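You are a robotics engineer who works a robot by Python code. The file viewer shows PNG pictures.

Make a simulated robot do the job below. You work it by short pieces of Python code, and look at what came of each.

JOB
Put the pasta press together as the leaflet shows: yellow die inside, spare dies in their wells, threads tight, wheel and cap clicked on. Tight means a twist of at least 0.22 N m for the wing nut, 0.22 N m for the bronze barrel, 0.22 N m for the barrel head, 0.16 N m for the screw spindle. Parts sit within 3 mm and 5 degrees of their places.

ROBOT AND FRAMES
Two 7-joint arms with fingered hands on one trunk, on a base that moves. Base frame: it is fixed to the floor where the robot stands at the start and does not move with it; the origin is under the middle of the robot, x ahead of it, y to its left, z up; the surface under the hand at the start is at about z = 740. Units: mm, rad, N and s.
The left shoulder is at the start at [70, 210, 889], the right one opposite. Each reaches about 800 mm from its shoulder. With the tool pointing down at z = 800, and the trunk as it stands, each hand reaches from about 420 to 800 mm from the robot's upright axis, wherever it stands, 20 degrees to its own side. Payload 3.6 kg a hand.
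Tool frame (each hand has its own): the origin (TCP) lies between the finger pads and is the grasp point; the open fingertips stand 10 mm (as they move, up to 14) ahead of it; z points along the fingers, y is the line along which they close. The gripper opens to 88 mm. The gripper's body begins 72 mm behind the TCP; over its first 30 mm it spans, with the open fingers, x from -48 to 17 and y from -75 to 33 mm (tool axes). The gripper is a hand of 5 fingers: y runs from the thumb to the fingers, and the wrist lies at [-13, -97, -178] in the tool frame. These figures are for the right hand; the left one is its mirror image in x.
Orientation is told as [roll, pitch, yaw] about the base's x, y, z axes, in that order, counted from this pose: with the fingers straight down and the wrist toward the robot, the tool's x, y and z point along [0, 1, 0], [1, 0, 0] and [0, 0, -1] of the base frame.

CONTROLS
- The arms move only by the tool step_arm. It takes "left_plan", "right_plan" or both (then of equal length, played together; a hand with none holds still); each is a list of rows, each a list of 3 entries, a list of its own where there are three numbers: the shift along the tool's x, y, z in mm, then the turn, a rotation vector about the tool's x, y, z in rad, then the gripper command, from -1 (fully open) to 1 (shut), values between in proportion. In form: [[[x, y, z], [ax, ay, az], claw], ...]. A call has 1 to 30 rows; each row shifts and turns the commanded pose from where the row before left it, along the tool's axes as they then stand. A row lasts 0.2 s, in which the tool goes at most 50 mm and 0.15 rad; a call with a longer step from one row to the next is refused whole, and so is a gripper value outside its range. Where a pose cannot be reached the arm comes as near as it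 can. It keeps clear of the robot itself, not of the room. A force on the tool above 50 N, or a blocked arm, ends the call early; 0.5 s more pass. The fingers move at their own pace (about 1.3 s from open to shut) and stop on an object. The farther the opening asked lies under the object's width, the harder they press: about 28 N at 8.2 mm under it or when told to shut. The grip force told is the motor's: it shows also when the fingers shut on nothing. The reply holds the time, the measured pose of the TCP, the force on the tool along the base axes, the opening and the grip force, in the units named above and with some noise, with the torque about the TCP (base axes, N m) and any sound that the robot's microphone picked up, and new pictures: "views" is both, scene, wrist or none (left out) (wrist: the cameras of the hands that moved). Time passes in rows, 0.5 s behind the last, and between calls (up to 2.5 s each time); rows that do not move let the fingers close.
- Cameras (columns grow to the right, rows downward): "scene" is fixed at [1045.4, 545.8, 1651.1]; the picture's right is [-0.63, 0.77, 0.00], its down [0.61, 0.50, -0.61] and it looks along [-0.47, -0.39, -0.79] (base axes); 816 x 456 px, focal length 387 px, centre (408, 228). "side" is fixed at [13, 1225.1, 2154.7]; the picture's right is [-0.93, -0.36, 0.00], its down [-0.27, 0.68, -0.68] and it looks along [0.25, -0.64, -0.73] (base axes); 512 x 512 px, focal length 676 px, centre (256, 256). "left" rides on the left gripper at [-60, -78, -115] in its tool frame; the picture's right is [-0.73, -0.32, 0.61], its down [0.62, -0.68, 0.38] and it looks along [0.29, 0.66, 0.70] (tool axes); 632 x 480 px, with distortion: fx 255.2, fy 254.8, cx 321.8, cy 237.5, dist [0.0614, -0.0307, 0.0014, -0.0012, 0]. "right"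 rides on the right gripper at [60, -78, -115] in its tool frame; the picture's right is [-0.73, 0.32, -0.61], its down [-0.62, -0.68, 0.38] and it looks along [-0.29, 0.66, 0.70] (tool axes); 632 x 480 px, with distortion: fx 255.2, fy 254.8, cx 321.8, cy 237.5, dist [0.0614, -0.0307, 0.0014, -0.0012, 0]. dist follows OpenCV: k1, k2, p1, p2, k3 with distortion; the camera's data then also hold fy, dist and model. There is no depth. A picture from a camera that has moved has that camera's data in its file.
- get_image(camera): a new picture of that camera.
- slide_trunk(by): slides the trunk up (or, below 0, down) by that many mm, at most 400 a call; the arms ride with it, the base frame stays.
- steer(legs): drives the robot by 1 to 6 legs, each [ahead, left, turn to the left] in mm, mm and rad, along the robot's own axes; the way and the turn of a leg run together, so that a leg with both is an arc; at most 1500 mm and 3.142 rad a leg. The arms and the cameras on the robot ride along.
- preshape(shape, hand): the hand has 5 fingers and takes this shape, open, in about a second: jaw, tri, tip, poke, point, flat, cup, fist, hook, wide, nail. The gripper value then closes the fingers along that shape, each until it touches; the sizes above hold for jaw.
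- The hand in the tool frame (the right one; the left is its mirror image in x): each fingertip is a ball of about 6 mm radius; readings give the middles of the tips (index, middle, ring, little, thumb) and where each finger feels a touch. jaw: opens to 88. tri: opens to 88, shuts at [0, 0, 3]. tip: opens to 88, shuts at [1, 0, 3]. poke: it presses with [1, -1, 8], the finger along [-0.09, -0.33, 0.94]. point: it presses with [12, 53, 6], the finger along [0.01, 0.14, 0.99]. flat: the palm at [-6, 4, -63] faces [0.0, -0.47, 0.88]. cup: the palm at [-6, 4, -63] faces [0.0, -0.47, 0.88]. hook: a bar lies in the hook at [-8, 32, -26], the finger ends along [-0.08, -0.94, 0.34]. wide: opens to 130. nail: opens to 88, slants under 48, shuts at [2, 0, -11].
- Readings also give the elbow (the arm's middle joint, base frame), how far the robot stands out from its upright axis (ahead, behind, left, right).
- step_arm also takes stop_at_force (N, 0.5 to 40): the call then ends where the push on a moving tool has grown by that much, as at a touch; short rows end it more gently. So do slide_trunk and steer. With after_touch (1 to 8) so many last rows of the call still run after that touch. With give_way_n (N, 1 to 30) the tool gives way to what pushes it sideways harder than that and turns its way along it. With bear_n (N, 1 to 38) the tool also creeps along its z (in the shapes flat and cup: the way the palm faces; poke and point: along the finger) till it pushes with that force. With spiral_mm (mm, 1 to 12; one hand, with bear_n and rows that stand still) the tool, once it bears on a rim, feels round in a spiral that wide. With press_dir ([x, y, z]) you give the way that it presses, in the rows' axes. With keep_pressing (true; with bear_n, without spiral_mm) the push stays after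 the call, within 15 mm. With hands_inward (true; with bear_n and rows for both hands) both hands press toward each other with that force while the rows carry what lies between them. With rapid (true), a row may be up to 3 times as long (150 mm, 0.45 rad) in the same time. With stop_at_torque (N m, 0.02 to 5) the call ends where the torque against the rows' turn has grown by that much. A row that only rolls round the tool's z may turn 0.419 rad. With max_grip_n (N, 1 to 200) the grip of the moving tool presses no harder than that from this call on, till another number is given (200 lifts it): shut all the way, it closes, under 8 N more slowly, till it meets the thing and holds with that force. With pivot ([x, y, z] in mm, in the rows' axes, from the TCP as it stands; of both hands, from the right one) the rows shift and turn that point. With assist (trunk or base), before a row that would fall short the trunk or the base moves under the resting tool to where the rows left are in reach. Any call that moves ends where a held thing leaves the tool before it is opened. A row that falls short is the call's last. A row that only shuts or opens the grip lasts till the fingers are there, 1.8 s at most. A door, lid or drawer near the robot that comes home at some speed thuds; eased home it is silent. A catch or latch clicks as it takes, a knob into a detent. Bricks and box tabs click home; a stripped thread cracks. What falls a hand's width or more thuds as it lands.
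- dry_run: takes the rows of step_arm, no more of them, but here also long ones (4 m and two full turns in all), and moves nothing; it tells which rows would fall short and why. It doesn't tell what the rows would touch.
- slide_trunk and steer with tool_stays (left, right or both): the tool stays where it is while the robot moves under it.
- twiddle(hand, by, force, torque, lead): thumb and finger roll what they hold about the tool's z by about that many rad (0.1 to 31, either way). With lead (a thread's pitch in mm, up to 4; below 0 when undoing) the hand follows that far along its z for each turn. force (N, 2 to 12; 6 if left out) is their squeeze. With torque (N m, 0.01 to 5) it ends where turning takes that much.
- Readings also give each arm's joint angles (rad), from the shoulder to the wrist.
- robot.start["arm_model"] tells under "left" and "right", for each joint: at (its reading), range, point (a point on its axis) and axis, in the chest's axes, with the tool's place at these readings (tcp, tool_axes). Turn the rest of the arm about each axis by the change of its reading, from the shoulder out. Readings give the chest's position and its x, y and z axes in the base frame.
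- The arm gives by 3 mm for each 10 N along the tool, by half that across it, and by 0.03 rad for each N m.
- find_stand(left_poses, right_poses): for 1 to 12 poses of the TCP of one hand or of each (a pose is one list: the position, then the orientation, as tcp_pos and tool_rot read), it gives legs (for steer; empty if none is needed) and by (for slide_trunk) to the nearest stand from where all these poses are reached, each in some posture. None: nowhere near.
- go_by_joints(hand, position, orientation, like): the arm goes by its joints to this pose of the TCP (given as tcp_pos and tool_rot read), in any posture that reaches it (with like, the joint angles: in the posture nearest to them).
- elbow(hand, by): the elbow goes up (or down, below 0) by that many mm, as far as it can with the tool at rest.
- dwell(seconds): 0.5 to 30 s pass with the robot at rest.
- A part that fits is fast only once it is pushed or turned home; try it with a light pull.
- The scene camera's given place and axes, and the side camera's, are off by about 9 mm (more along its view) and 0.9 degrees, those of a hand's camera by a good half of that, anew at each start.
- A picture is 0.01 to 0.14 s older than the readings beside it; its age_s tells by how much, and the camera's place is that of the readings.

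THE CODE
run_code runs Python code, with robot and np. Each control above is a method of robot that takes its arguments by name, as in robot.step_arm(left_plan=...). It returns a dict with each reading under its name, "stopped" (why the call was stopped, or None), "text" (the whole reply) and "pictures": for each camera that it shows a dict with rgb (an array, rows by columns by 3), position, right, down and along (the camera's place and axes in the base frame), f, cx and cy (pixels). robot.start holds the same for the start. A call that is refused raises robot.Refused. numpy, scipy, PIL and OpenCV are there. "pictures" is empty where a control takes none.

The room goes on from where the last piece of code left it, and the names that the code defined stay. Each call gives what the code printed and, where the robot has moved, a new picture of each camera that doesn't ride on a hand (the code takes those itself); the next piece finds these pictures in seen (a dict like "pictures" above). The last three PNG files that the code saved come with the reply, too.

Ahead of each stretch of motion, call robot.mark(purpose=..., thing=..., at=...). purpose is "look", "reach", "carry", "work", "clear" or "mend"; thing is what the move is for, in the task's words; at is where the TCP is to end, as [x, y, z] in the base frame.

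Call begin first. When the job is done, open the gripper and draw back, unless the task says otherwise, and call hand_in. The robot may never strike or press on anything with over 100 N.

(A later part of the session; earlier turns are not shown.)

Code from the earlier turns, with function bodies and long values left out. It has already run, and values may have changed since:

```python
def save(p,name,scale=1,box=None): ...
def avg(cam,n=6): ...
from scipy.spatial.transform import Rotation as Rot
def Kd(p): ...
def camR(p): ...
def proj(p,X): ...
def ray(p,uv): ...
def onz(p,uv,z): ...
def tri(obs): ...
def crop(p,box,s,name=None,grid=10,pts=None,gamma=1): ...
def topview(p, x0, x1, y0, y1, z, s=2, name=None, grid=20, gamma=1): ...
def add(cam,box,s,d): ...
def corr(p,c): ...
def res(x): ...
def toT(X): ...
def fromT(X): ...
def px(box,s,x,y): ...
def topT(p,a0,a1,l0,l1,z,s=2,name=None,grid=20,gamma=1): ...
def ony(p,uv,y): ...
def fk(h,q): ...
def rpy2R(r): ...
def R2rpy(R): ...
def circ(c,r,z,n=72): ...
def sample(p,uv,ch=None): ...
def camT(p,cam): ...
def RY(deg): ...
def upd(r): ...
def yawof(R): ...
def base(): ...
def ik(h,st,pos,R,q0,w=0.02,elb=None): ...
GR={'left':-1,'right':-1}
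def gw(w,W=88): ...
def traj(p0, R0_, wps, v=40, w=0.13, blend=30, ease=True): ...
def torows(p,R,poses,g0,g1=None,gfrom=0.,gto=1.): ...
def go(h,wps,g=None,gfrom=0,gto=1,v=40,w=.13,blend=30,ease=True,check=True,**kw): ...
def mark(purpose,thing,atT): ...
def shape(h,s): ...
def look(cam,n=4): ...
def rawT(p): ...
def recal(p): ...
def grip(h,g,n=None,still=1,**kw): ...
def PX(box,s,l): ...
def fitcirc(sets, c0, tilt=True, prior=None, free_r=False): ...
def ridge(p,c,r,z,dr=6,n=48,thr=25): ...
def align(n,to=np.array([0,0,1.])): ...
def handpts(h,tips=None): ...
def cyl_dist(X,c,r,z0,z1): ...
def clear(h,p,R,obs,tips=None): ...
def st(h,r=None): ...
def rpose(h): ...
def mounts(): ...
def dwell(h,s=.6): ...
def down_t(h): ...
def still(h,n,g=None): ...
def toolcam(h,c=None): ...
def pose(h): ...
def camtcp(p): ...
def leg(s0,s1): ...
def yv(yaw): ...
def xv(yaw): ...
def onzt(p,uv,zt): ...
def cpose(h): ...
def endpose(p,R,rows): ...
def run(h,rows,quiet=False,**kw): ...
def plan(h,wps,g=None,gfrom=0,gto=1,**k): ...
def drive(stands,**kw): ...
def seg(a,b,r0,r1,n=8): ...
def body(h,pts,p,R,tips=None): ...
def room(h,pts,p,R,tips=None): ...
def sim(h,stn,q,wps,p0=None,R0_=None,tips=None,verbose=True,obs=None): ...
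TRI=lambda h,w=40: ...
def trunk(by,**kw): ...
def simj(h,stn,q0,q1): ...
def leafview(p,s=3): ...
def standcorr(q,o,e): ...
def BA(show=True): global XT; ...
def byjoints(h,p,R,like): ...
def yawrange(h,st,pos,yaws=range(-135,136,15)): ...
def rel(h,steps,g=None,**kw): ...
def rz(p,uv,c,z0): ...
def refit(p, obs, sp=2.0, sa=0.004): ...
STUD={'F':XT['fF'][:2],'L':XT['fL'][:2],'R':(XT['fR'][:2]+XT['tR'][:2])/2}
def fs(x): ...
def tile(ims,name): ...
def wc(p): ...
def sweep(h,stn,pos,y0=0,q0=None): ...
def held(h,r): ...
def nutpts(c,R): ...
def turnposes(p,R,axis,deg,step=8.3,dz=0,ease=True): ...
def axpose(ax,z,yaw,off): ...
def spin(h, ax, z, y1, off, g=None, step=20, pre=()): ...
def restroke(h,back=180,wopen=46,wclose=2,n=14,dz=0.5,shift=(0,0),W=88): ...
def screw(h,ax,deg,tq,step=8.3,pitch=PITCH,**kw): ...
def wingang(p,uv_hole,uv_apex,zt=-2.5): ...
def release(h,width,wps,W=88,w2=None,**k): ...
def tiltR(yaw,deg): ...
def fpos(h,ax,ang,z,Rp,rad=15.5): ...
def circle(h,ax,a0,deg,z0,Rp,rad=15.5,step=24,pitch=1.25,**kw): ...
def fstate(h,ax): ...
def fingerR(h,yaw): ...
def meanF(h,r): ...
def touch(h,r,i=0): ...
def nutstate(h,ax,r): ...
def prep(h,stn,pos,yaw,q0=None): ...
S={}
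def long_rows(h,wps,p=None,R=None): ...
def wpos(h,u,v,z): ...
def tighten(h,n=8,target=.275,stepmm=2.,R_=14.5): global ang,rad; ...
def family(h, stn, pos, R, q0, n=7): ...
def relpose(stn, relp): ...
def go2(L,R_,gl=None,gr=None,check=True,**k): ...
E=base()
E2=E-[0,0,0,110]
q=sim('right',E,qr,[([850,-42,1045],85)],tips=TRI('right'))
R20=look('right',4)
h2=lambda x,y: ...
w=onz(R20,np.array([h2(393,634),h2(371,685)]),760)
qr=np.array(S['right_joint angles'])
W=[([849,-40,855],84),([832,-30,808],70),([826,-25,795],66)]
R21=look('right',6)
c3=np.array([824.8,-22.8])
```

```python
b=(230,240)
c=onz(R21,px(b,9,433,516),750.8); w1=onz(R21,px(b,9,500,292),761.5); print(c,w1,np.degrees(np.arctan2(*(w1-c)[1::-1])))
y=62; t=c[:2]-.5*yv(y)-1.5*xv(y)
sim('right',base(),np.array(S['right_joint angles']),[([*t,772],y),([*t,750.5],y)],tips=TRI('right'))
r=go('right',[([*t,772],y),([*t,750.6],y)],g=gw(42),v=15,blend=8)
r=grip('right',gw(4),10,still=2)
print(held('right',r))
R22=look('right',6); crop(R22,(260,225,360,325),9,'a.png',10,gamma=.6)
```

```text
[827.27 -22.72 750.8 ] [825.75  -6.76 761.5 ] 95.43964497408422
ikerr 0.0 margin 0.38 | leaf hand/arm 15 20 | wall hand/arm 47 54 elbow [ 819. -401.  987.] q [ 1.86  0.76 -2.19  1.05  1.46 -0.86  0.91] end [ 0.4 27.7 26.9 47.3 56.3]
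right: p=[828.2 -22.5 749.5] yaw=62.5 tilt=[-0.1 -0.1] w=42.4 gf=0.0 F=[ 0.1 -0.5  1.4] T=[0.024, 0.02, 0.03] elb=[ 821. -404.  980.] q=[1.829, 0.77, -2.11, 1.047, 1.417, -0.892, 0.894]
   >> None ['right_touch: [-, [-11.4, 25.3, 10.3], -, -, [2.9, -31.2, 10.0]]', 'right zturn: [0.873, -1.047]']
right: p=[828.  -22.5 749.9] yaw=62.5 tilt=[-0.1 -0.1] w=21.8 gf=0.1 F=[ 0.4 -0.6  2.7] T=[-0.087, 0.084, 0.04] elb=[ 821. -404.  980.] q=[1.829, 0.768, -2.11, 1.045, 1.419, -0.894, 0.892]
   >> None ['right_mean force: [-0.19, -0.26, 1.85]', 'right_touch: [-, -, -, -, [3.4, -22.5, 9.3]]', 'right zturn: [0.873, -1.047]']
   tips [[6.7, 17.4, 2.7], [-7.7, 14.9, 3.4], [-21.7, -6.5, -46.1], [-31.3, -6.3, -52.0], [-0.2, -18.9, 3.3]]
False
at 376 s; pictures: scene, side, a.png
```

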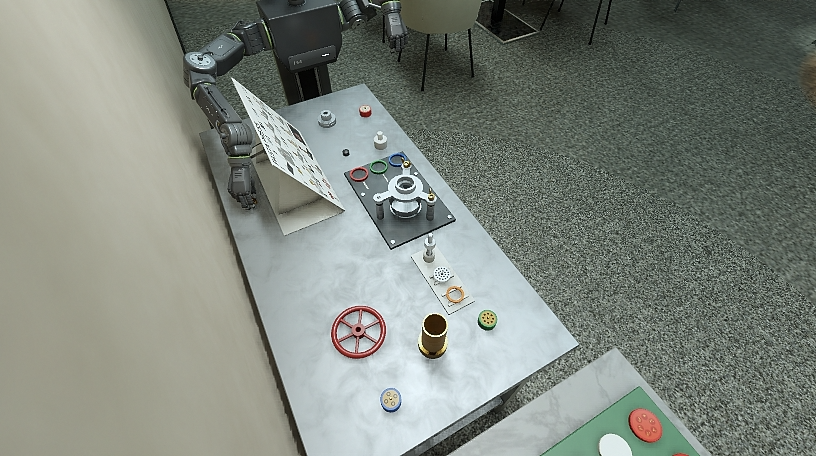

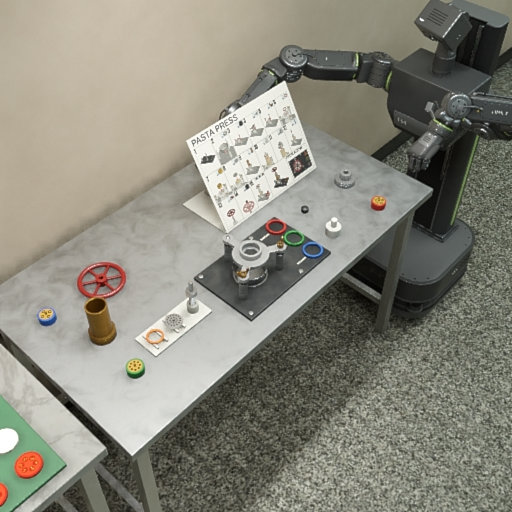

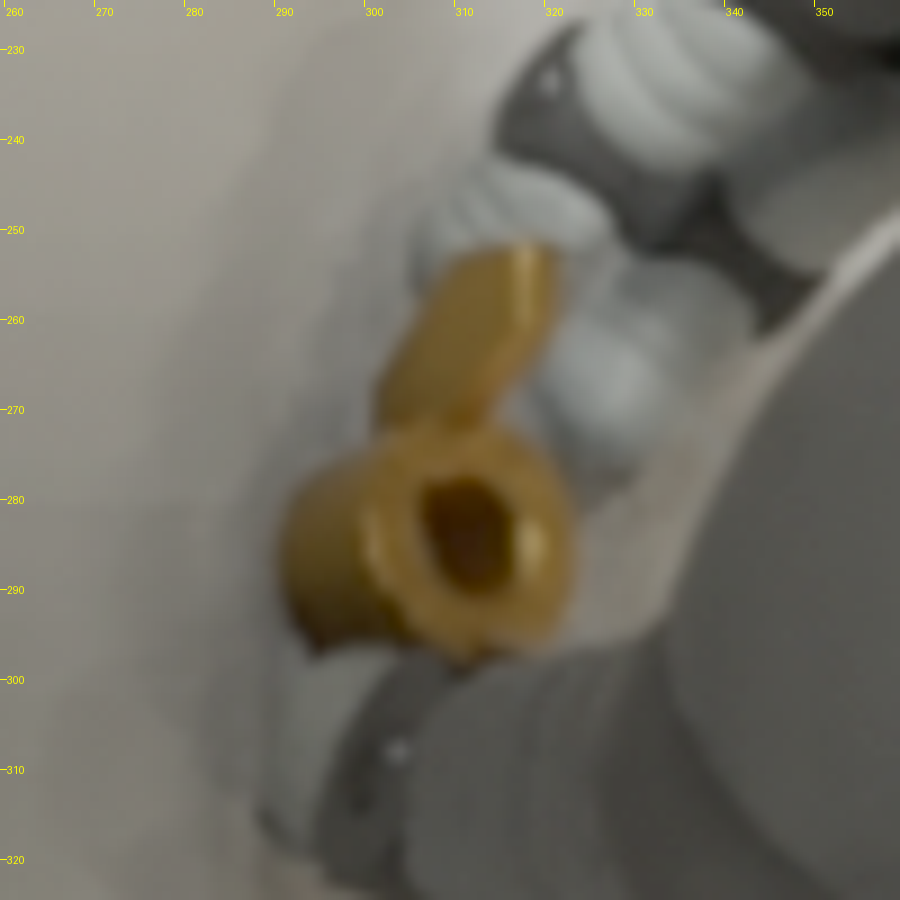

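```python
r=dwell('right',.5); print(S['right_fingertips'])
R23=look('right',6); crop(R23,(260,225,360,325),9,'a.png',10,gamma=.6)
b=(260,225); print(wingang(R22,px(b,9,468,535),px(b,9,525,265),-1))
```

```text
right: p=[827.9 -22.7 749.8] yaw=62.5 tilt=[-0.1 -0.2] w=12.5 gf=9.6 F=[0.3 0.3 2.5] T=[-0.059, 0.041, -0.01] elb=[ 821. -404.  980.] q=[1.829, 0.77, -2.11, 1.045, 1.421, -0.894, 0.89]
   >> None ['right_mean force: [-0.3, -0.47, 2.68]', 'right_touch: [[5.6, 8.0, 4.5], [-3.1, 4.6, 3.3], -, -, [0.9, -12.7, 6.2]]']
[[6.3, 10.5, 2.8], [-7.0, 9.0, 2.7], [-21.7, -6.5, -46.1], [-30.5, -7.1, -53.7], [-0.9, -14.3, 3.2]]
(np.float64(53.0), array([ 0.9, -2.3, -1. ]))
at 377 s; pictures: scene, side, a.png
```

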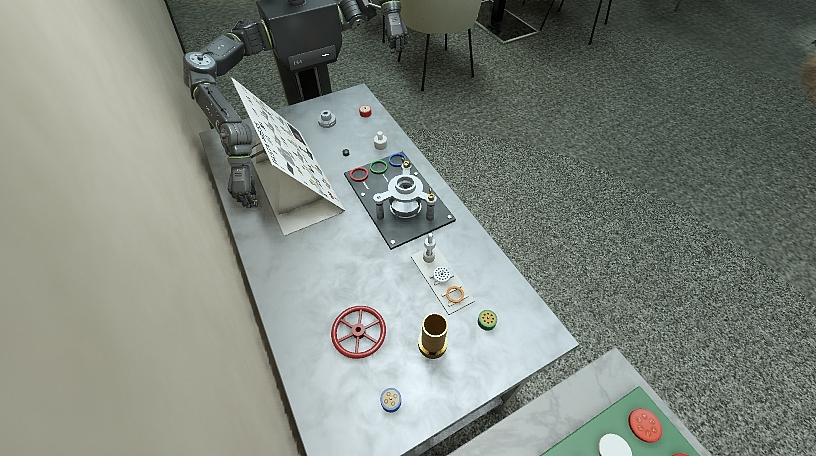

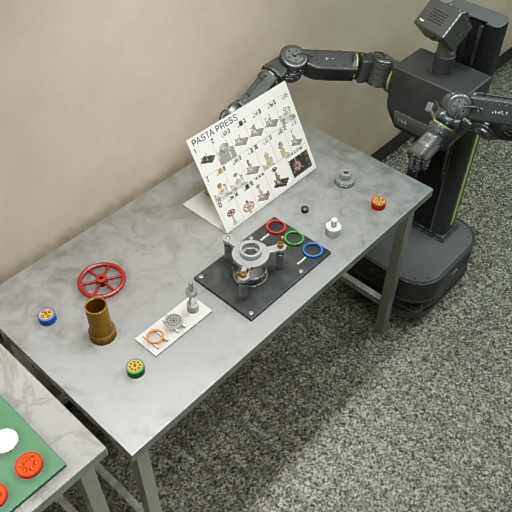

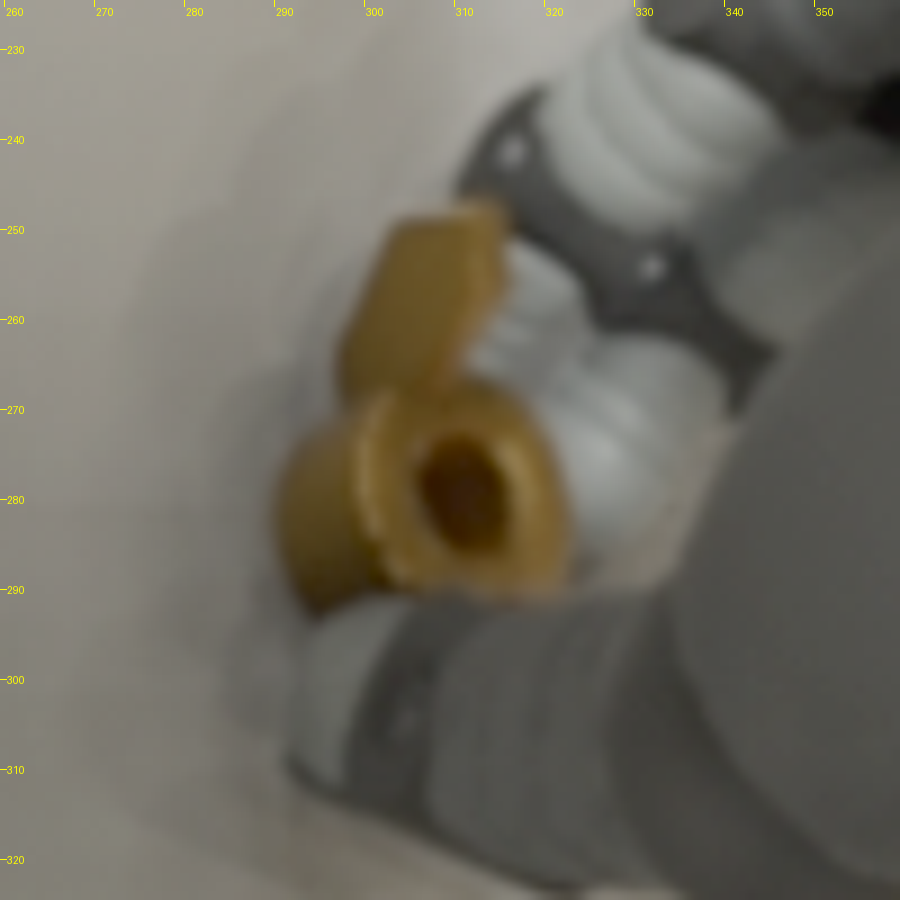

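```python
b=(260,225)
def fitnut(p,b,s,hole,apex,top=None,bot=None,z0=-1):
    X,Xt=onzt(p,px(b,s,*hole),z0); A,At=onzt(p,px(b,s,*apex),z0-10.7); d=A-X; Rn=Rot.from_euler('z',np.arctan2(d[1],d[0])).as_matrix()
    print('hole tool',Xt.round(1),'apex r',np.linalg.norm(d[:2]).round(1),'wing',np.degrees(np.arctan2(d[1],d[0])).round(0)); return X,Rn
ims=[]
for p,hole,apex in((R22,(468,535),(525,265)),(R23,(465,493),(487,215))):
    X,Rn=fitnut(p,b,9,hole,apex); ims.append(crop(p,(280,240,340,305),10,None,5,proj(p,nutpts(X,Rn)),gamma=.5))
tile(ims,'a.png')
```

```text
hole tool [ 0.9 -2.3 -1. ] apex r 15.5 wing 100.0
hole tool [ 2.4  0.2 -1. ] apex r 16.3 wing 110.0
at 377 s; pictures: a.png
```

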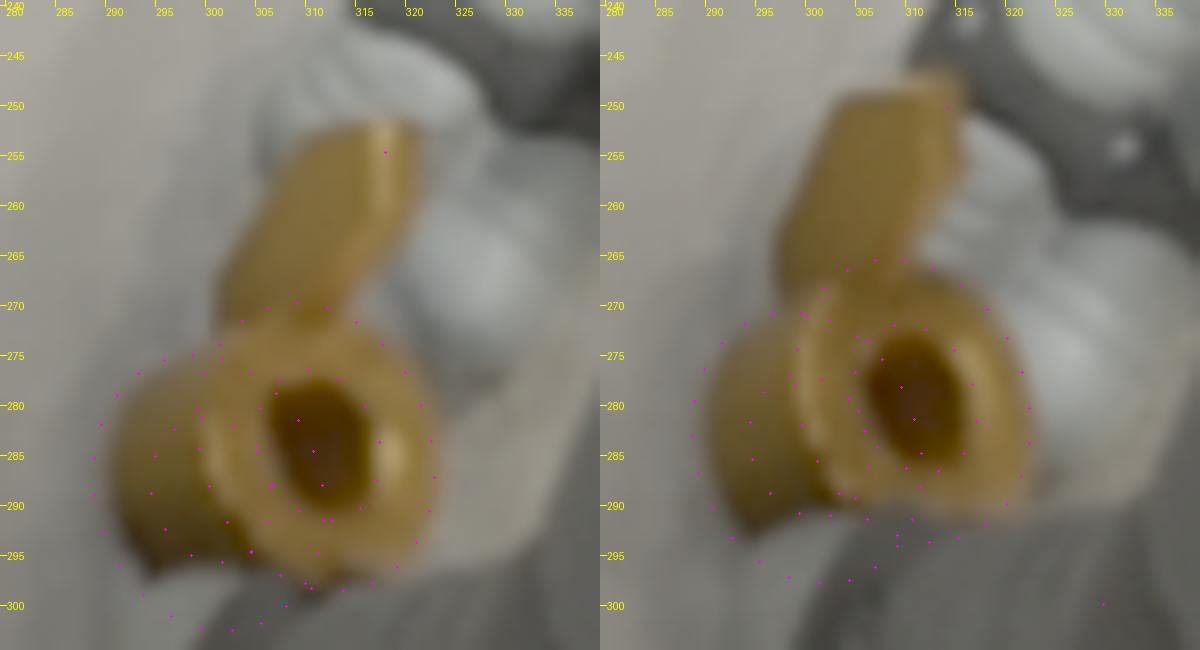

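```python
mark('carry','wing nut',[*STUD['F'],852])
p,R=cpose('right')
W=[(p+[1,-1,40],64),([836,-30,825],74),([849,-40,880],84),([845,-42,945],85)]
sim('right',base(),np.array(S['right_joint angles']),W,tips=TRI('right',10))
r=go('right',W,v=32,blend=25)
R24=look('right',4)
X,Rn=fitnut(R24,b,9,(465,493),(487,215)); crop(R24,(280,240,340,305),10,'a.png',5,proj(R24,nutpts(X,Rn)),gamma=.5); print(S['right_fingertips'])
if held('right',r): r=trunk(110); st('right',r)
```

```text
ikerr 0.0 margin 0.22 | leaf hand/arm 17 23 | wall hand/arm 31 38 elbow [ 817. -418. 1039.] q [ 2.06  0.77 -1.89  0.78  1.75 -1.2   0.08] end [ 0.2 49.  67.8 32.5 38.9]
right: p=[845.7 -42.3 944.2] yaw=84.8 tilt=[0.1 0.2] w=10.2 gf=6.2 F=[ 0.8  0.2 -0.3] T=[-0.015, -0.017, 0.03] elb=[ 821. -424. 1037.] q=[2.053, 0.778, -1.857, 0.805, 1.714, -1.199, 0.098]
   >> None ['right_touch: [[7.2, 7.8, 2.7], [-3.9, 5.0, 2.1], -, -, [0.7, -8.9, 2.6]]', 'right zturn: [1.047, -0.349]']
hole tool [ 2.4  0.2 -1. ] apex r 16.2 wing 132.0
[[7.0, 10.9, 3.6], [-8.1, 7.2, 2.0], [-20.7, -3.4, -54.8], [-32.0, -5.0, -59.5], [0.8, -13.1, 2.2]]
base [ 414.3 -706.    90.1 1044.9] None
right: p=[ 845.6  -41.5 1052.2] yaw=84.7 tilt=[0.2 0.2] w=10.2 gf=6.9 F=[ 0.3  0.4 -0.4] T=[0.022, -0.002, -0.01] elb=[ 819. -424. 1150.] q=[2.063, 0.773, -1.887, 0.803, 1.733, -1.189, 0.096]
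   >> None ['right_touch: [[6.1, 8.5, 4.5], [-3.9, 3.5, 2.5], -, -, [1.0, -9.6, 2.4]]']
at 381 s; pictures: scene, side, a.png
```

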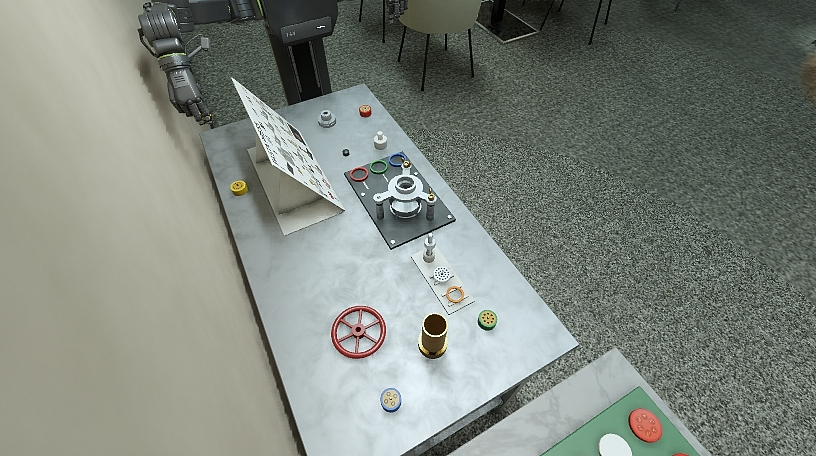

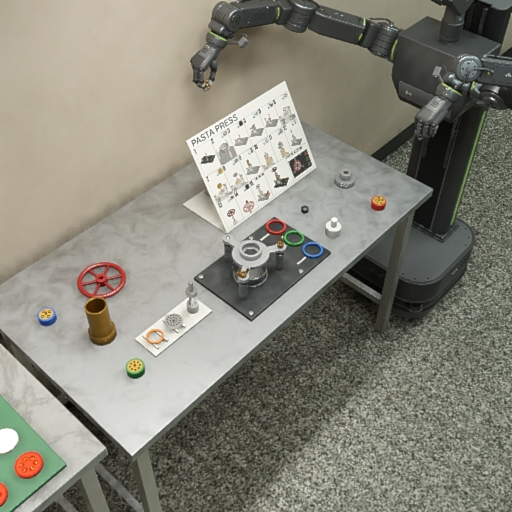

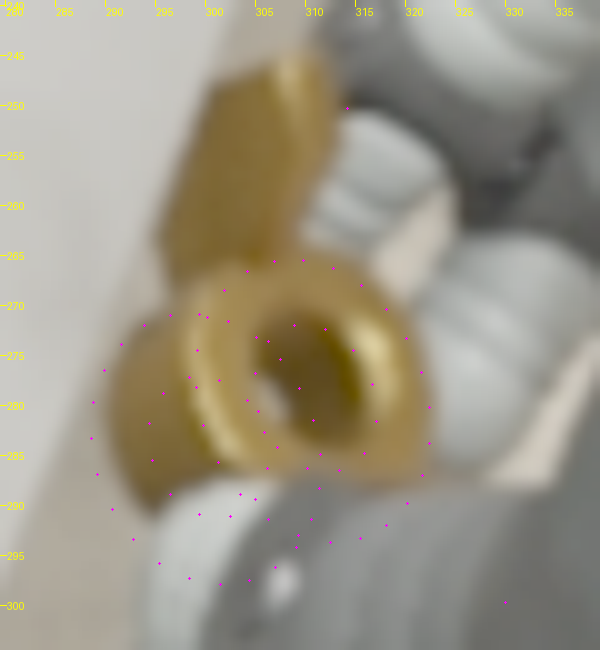

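```python
r=grip('right',gw(0),10,still=1)
if held('right',r):
    r=drive([(80,-770,80),(-45,-380,40),(-30,250,0)]); st('right',r)
    R25=look('right',4); crop(R25,(280,240,340,305),10,'a.png',5,gamma=.5); print(S['right_fingertips'])
    tF=STUD['F']
    for y0 in (130,120,110,100):
        wps=[([560,0,990],y0*.3),([*tF,915],y0*.8),([*tF,895],y0),([*tF,852],y0)]+[([*tF,852],y0-k) for k in range(20,221,20)]
        print(y0,robot.dry_run(right_plan=long_rows('right',wps))['text'][:300])
```

```text
right: p=[ 845.8  -42.5 1054.8] yaw=84.7 tilt=[0.1 0.2] w=10.2 gf=7.1 F=[-0.7 -0.3 -0.8] T=[0.02, -0.024, -0.03] elb=[ 819. -424. 1148.] q=[2.066, 0.775, -1.887, 0.805, 1.733, -1.192, 0.096]
   >> None ['right_mean force: [0.18, -0.05, -0.36]', 'right_touch: [[7.0, 8.5, 3.4], [-4.1, 4.2, 1.6], -, -, [0.5, -8.8, 2.3]]', 'right zturn: [1.047, -0.349]']
   tips [[7.0, 10.9, 3.6], [-8.1, 7.2, 2.0], [-20.7, -3.4, -54.8], [-32.0, -5.0, -59.5], [0.8, -13.1, 2.2]]
base [ -15.4  261.4   -1.  1044.3] None []
right: p=[ 645.  -178.8 1054.8] yaw=-5.9 tilt=[ 0.1 -0. ] w=12.1 gf=7.0 F=[-0.4 -0.5 -0.7] T=[-0.009, -0.004, 0.05] elb=[ 263. -148. 1149.] q=[2.066, 0.777, -1.887, 0.808, 1.731, -1.192, 0.098]
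   >> None ['right_touch: [[7.3, 6.3, 3.4], [-4.4, 3.9, 1.5], -, -, [1.4, -9.0, 2.3]]']
[[7.9, 10.4, 3.0], [-8.1, 7.2, 2.0], [-20.7, -3.4, -54.8], [-32.0, -5.0, -59.5], [-1.3, -13.4, 2.5]]
130 every row is in reach
right fingertips at the last pose, as now bent (base frame): [[560.0, 7.0, 847.0], [546.0, 16.0, 848.0], [538.0, 31.0, 905.0], [529.0, 36.0, 910.0], [561.0, 33.0, 848.0]]
120 right hand would fall short: row 15 (row 15: joint 3, 6 at its end (1 is at the shoulder); short by 1.0 mm and 0.227 rad; no clear posture reaches the last pose from here; it does with the base 100.0 mm ahead and 0.0 to the left; it does with the tool turned by [0.227, -0.14, 0.0] rad about the base
110 right hand would fall short: row 15 (row 15: joint 3, 6 at its end (1 is at the shoulder); short by 2.0 mm and 0.367 rad; no clear posture reaches the last pose from here; it does with the base 100.0 mm ahead and 0.0 to the left; it does with the tool turned by [0.192, -0.175, 0.0] rad about the bas
100 right hand would fall short: row 14, 15 (row 14: joint 3, 6 at its end (1 is at the shoulder); short by 2.0 mm and 0.227 rad; no clear posture reaches the last pose from here; it does with the base 100.0 mm ahead and 0.0 to the left and the trunk moved by 150.0; it does with the tool turned by [0.15
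at 390 s; pictures: scene, side, a.png
```

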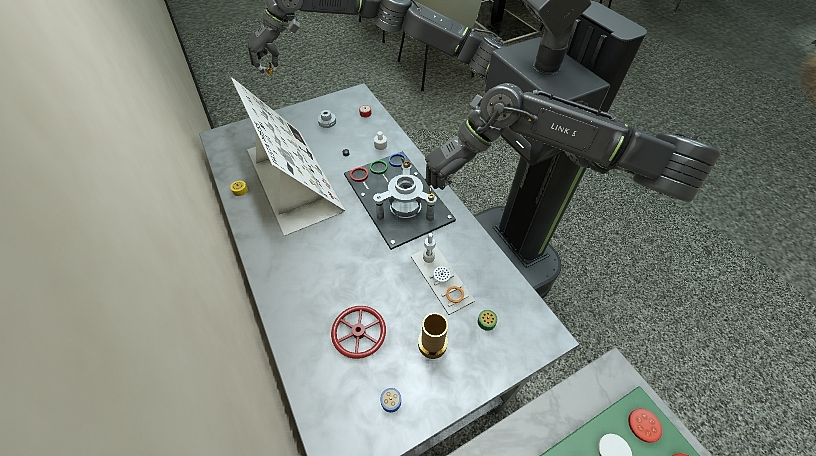

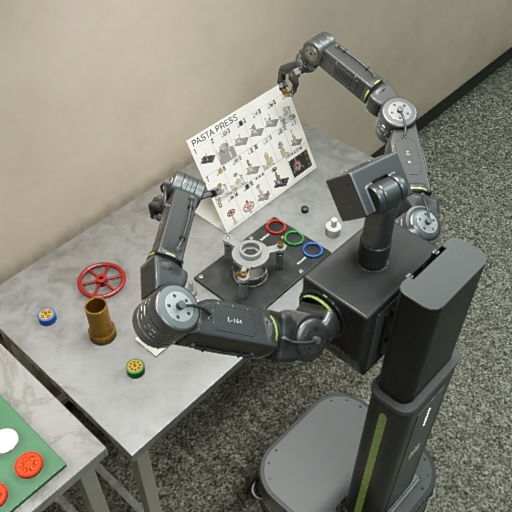

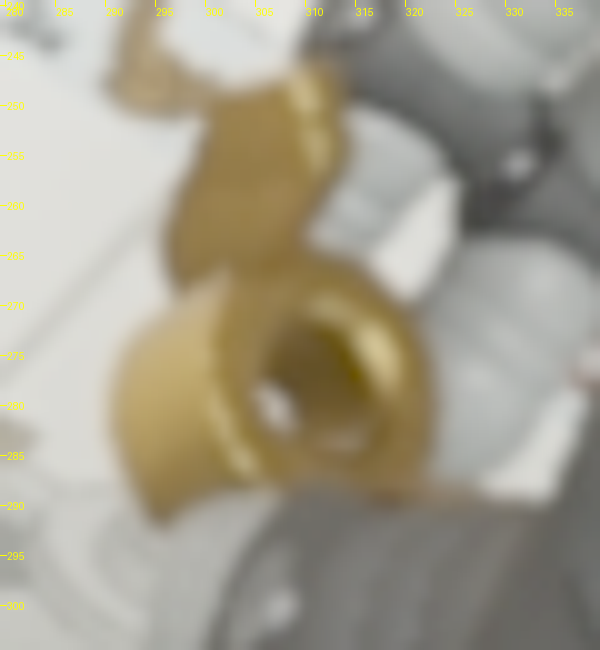

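```python
y=125; t2=STUD['F']-(RY(y)@[1.5,0,0])[:2]-[1.0,.5]
W=[([560,20,1000],40),([t2[0]+5,t2[1]-30,925],100),([*t2,895],y),([*t2,873],y)]
sim('right',base(),np.array(S['right_joint angles']),W,tips=TRI('right',10))
r=go('right',W,blend=30,w=.145)
R26=look('right',6)
crop(R26,(250,230,350,330),10,'a.png',10,proj(R26,np.vstack([circ(STUD['F'],15,838.5,24),circ(STUD['F'],4,844.5,12)])),gamma=.6)
```

```text
ikerr 0.0 margin 0.00 | leaf hand/arm 105 128 | wall hand/arm 263 311 elbow [ 348.  -31. 1075.] q [ 1.69  0.34 -1.78  1.15  2.39 -1.4  -1.51] end [  0.  121.5 127.8 304.7 311.2]
right: p=[511.5 223.4 872.5] yaw=124.9 tilt=[-0.1 -0.2] w=9.3 gf=6.9 F=[-0.9 -1.1 -0.2] T=[-0.022, 0.002, -0.02] elb=[ 348.  -39. 1077.] q=[1.696, 0.353, -1.78, 1.169, 2.389, -1.384, -1.494]
   >> None ['right_touch: [[7.5, 7.0, 2.6], [-3.9, 3.9, 2.7], -, -, [0.0, -9.3, 2.4]]', 'right zturn: [1.396, -0.175]']
at 395 s; pictures: scene, side, a.png
```

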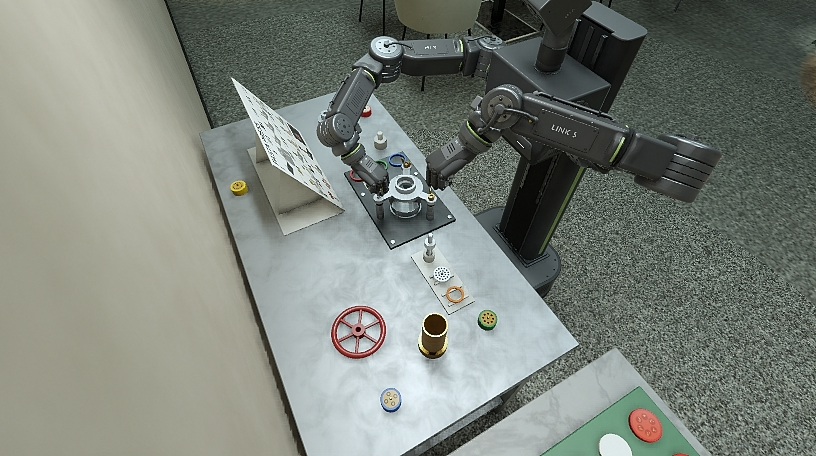

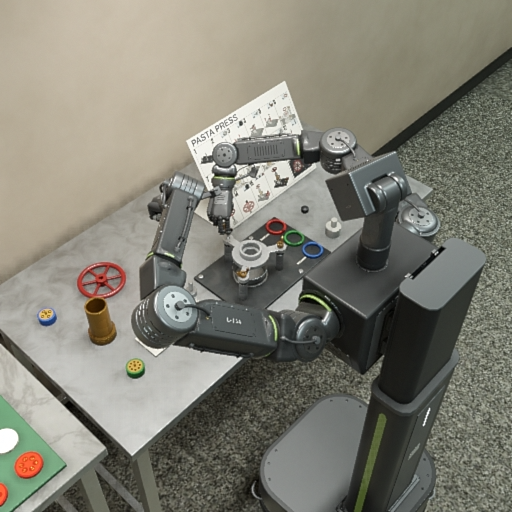

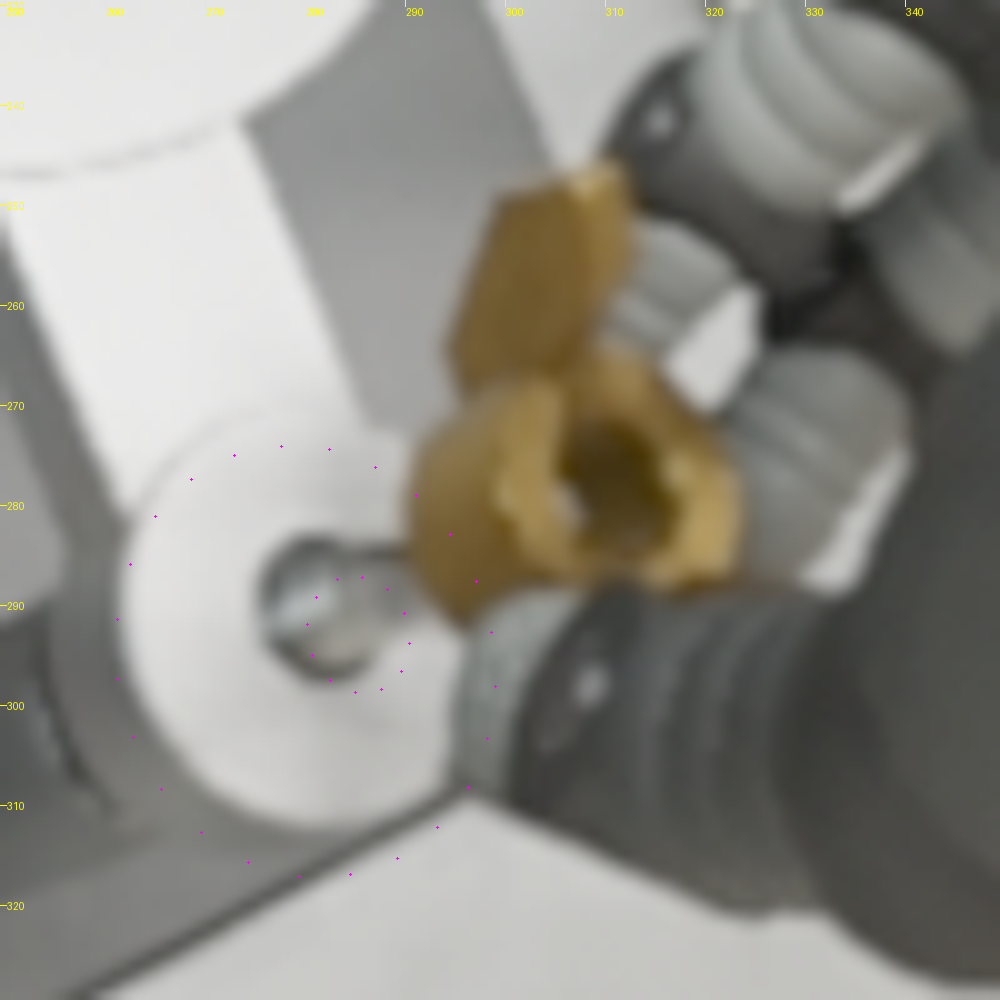

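```python
b=(250,230)
cp,_=fitcirc([(R26,PX(b,10,[(265,405),(200,435),(135,520),(118,610),(135,700),(190,785),(270,825),(350,830)]),15,0)],[*STUD['F'],838.5],tilt=False,prior=2)
print('stud top',onz(R26,px(b,10,385,595),cp[2]+6.3))
X,Xt=onzt(R26,px(b,10,617,490),-1); print(X,Xt)
cn,n=fitcirc([(R26,PX(b,10,[(530,378),(505,430),(497,490),(520,560),(742,520),(735,460),(705,410),(640,362),(600,355),(735,575)]),8.8,0),(R26,PX(b,10,[(408,520),(415,460),(430,590),(460,622),(445,415)]),8.8,-11.7),(R26,PX(b,10,[(560,470),(575,432),(610,420),(650,440),(678,500),(670,545),(630,562),(585,540)]),4.6,0)],X,tilt=True,prior=.5)
print('bottom',cn-11.7*n, camtcp(R26)[0],cpose('right')[0])
Rn=align(np.array([0,0,1.]),n)@Rot.from_euler('z',175,degrees=True).as_matrix()
crop(R26,(250,230,350,330),10,'a.png',10,proj(R26,np.vstack([nutpts(cn,Rn),circ(cp,15,cp[2],24),circ(cp,4,cp[2]+6.3,12)])),gamma=.6)
```

```text
centre [508.16 222.2  838.91] tilt deg [ 0. -0.] dr [0.] rms 0.16
stud top [509.05 223.86 845.21]
[509.21 222.94 873.73] [ 2.57  0.65 -1.  ]
centre [509.37 223.63 873.38] tilt deg [ 2.6 -5.9] dr [0. 0. 0.] rms 0.29
bottom [508.84 224.84 861.76] [511.68 223.87 872.72] [511.14 222.15 872.84]
at 395 s; pictures: a.png
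```

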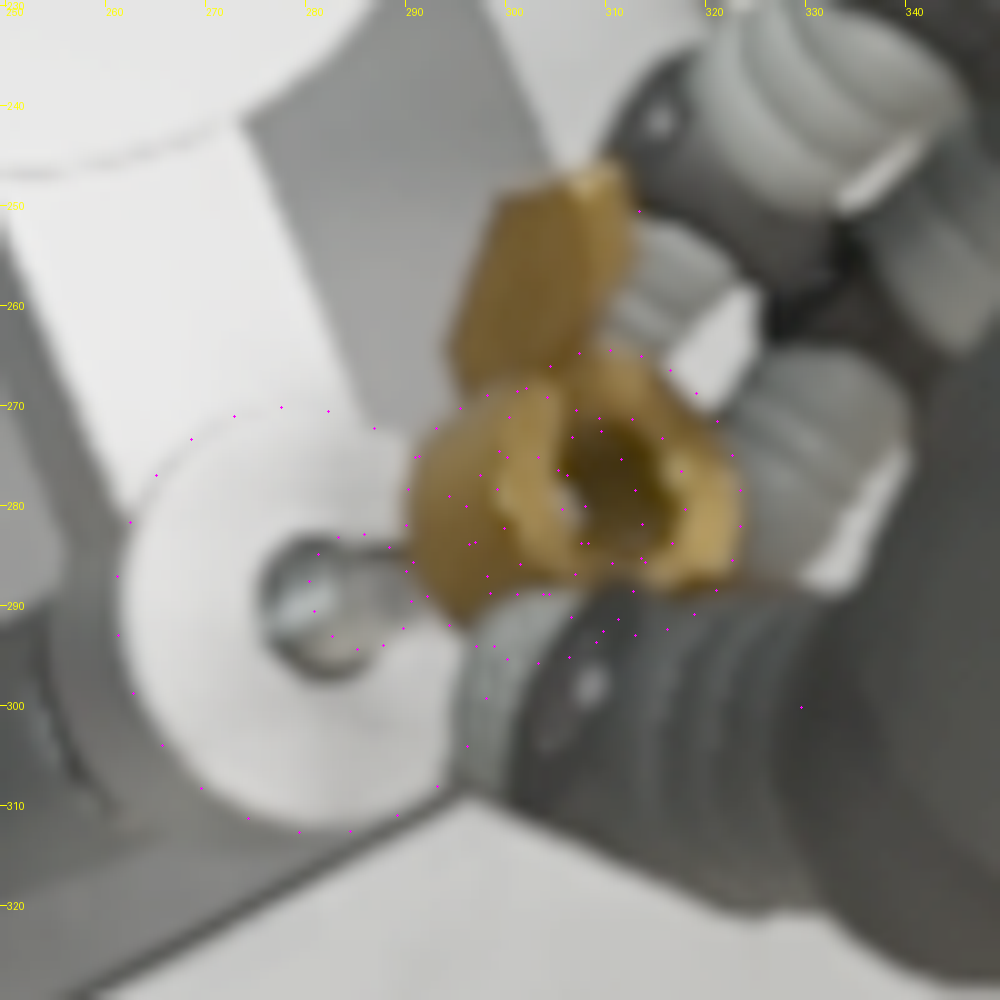

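```python
p,R=cpose('right'); pc,Rc=camtcp(R26)
bot=cn-11.7*n; off=bot-pc
dR=Rot.from_rotvec(.8*Rot.from_matrix(align(n)).as_rotvec()).as_matrix()
dp=np.r_[np.array([508.6,222.9])-bot[:2],0]+off-dR@off; print(dp)
Rn=dR@R; Rh=Rot.from_rotvec(.5*Rot.from_matrix(dR).as_rotvec()).as_matrix()@R
poses=[(p+dp*.5+[0,0,-3],Rh)]+[(p+dp+[0,0,-z],Rn) for z in (7,10,12,13.5,15,16.5,18,19.5,21,22.5,24)]
rows=torows(p,R,poses,GR['right']); t=robot.dry_run(right_plan=rows)['text']; print(t[:200])
if t.startswith('every'):
    r=run('right',rows,stop_at_force=2.5)
    R27=look('right',6); crop(R27,(250,230,350,330),10,'a.png',10,proj(R27,circ(cp,15,cp[2],24)),gamma=.6)
```

```text
[-0.64 -1.03  0.14]
every row is in reach
right fingertips at the last pose, as now bent (base frame): [[545.0, 26.0, 844.0], [562.0, 26.0, 845.0], [577.0, 25.0, 902.0], [587.0, 27.0, 907.0], [560.0, 6.0, 847.0]]
right: p=[510.5 222.7 856.6] yaw=124.9 tilt=[ 2.1 -4.8] w=10.7 gf=8.3 F=[ 1.3  2.  -0.8] T=[0.048, -0.013, 0.01] elb=[ 350.  -31. 1079.] q=[1.7, 0.339, -1.812, 1.208, 2.316, -1.349, -1.45]
   >> stopped in row 10 (right hand): the force on the tool changed by as much as was asked; the commanded pose now lies on the row's line, as far along as the tool got ['right_touch: [[6.4, 7.2, 3.6], [-4.9, 3.6, 4.8], -, -, [1.1, -8.1, 2.2]]', 'right zturn: [1.222, -0.175]', "stopped in row 10 (right hand): the force on the tool changed by as much as was asked; the commanded pose now lies on the row's line, as far along as the tool got"]
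at 397 s; pictures: scene, side, a.png
```

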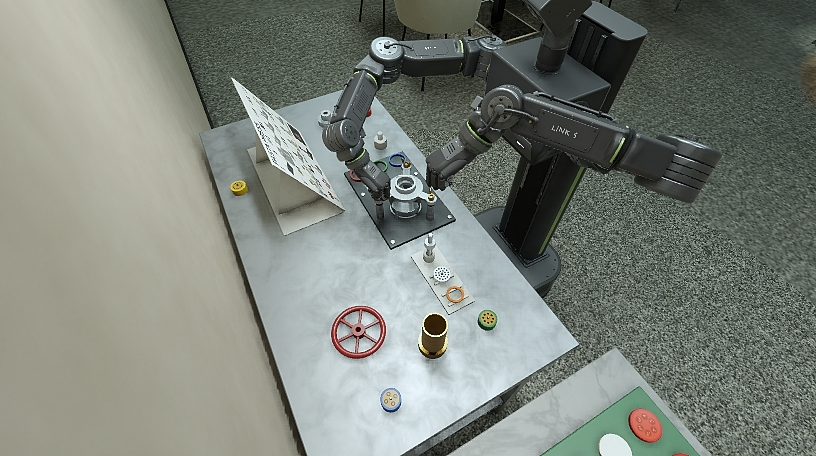

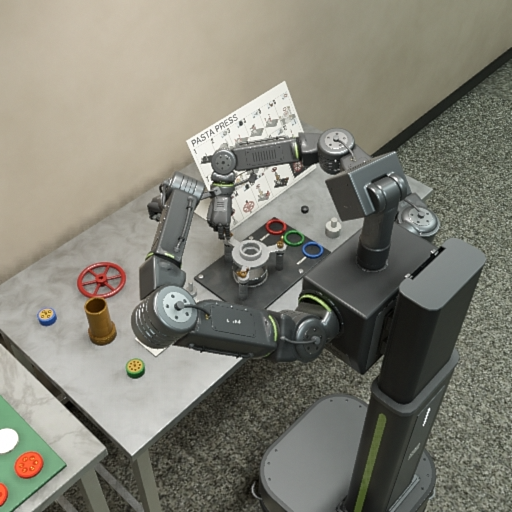

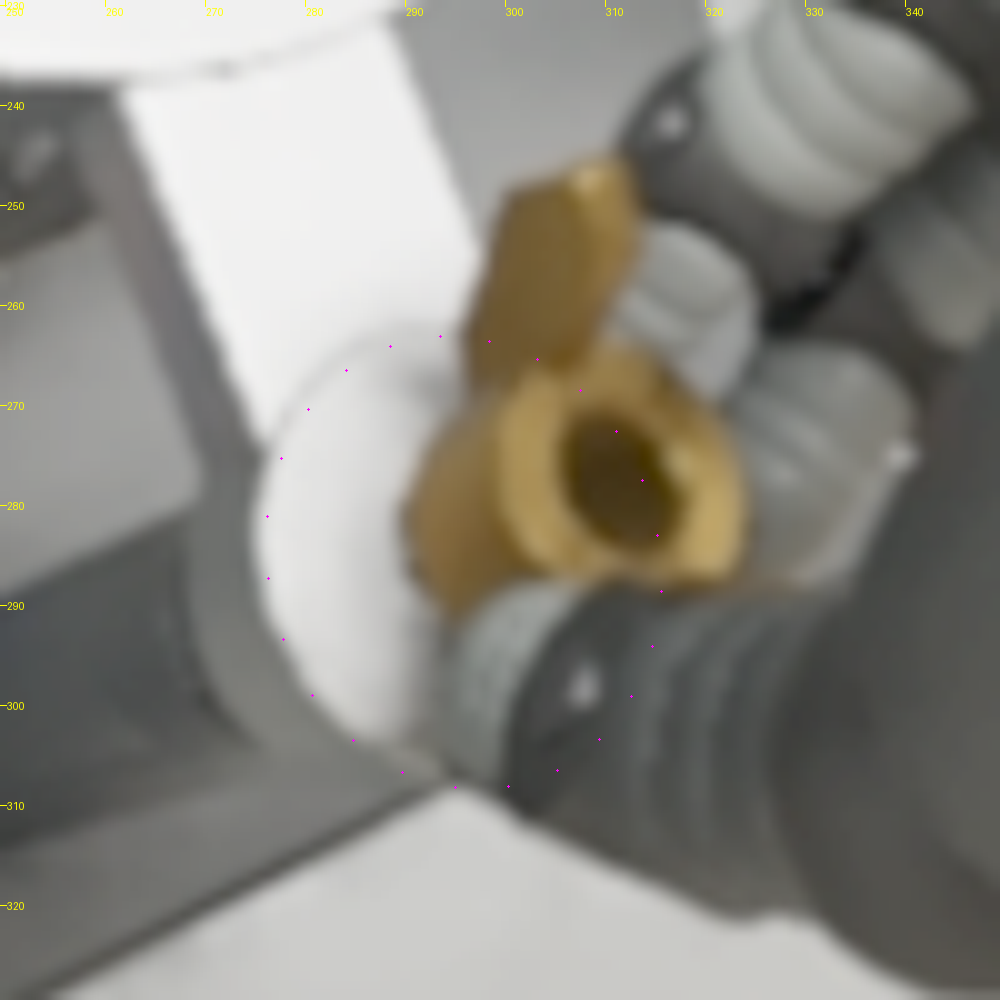

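```python
r=run('right',still('right',4),bear_n=3,give_way_n=1,press_dir=down_t('right'))
R27=look('right',6); crop(R27,(250,230,350,330),10,'a.png',10,proj(R27,circ(cp,15,cp[2],24)),gamma=.6); print(S['right_fingertips'])
```

```text
right: p=[510.8 223.6 852.8] yaw=124.9 tilt=[ 2.1 -4.8] w=10.6 gf=9.8 F=[1.2 0.6 2.5] T=[0.069, 0.016, 0.0] elb=[ 351.  -27. 1078.] q=[1.695, 0.335, -1.81, 1.201, 2.313, -1.347, -1.452]
   >> None ['right_mean force: [1.85, 0.88, 0.91]', 'right_touch: [[6.0, 7.3, 2.8], [-3.7, 4.7, 5.4], -, -, [-0.6, -9.2, 2.2]]', 'right zturn: [1.222, -0.175]']
[[7.5, 10.1, 2.5], [-8.7, 7.7, 2.5], [-20.7, -3.4, -54.8], [-32.0, -5.0, -59.5], [-1.8, -13.3, 2.3]]
at 399 s; pictures: scene, side, a.png
```

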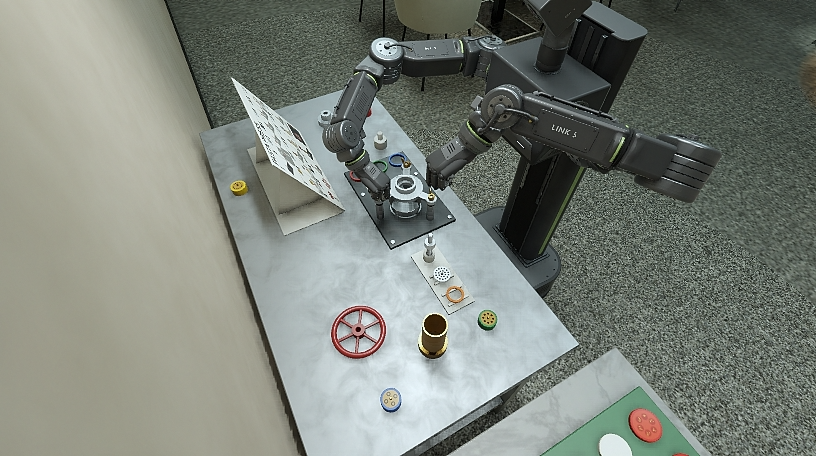

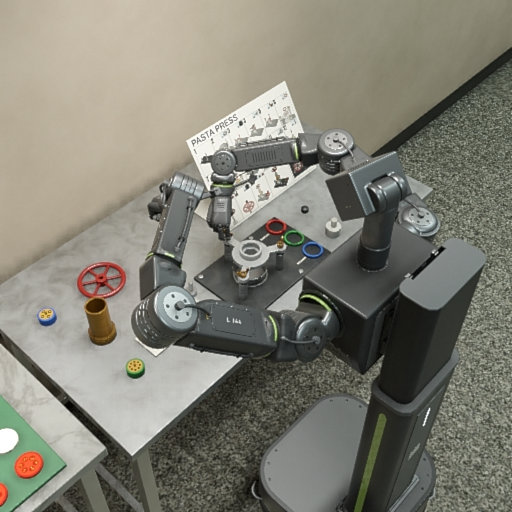

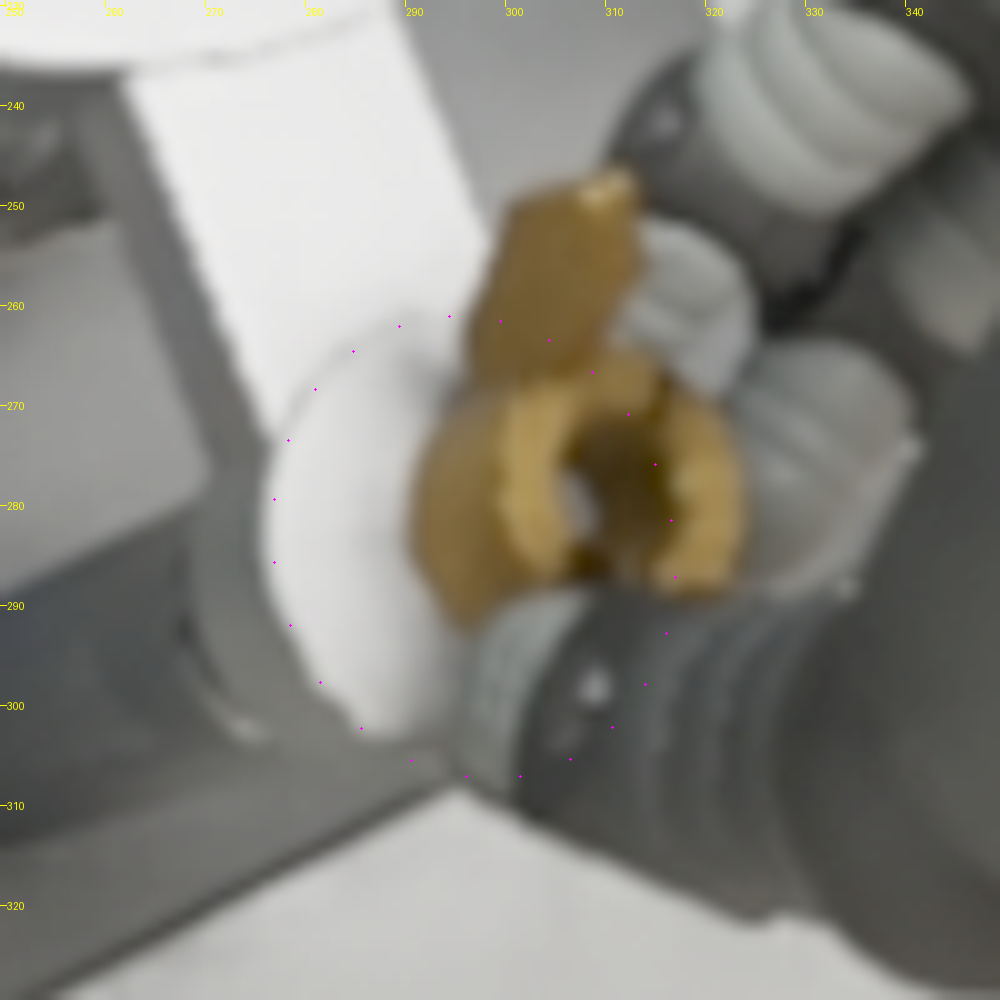

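```python
mark('work','wing nut',[*STUD['F'],852])
b=(250,230); X,Xt=onzt(R27,px(b,10,617,492),-1.5); A_,At=onzt(R27,px(b,10,605,190),-12.2); w0=np.degrees(np.arctan2(*(A_-X)[1::-1])); print(X,Xt,w0)
p,R=cpose('right'); ax=p+R@[1.5,-.3,0]
for deg in (210,200,190,175):
    rows=torows(p,R,turnposes(p,R,ax,-deg),GR['right']); t=robot.dry_run(right_plan=rows)['text']
    if t.startswith('every'): break
print(deg,t[:100])
r=run('right',rows,bear_n=3,stop_at_torque=.2)
print(S['right_fingertips'])
R28=look('right',6); crop(R28,(250,230,350,330),10,'a.png',10,proj(R28,circ(cp,15,cp[2],24)),gamma=.6)
```

```text
[508.35 222.78 854.07] [ 2.75  0.19 -1.5 ] 179.33453162503957
210 every row is in reach
right fingertips at the last pose, as now bent (base frame): [[558.0, 8.0, 849
right: p=[505.3 220.1 852.6] yaw=-84.9 tilt=[0.7 4.9] w=10.0 gf=10.0 F=[-9.3 -5.3  1.8] T=[-0.057, 0.063, 0.0] elb=[ 324.  102. 1185.] q=[2.11, -0.112, -2.382, 1.396, 2.058, -1.428, 2.604]
   >> None ['right_touch: [[6.0, 8.6, 4.7], [-4.4, 4.1, 6.3], -, -, [0.4, -7.2, 1.7]]', 'right zturn: [0.175, -2.094]']
[[7.8, 10.5, 3.7], [-7.1, 6.7, 2.0], [-20.7, -3.4, -54.8], [-32.0, -5.0, -59.5], [0.3, -11.8, 2.3]]
at 405 s; pictures: scene, side, a.png
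```

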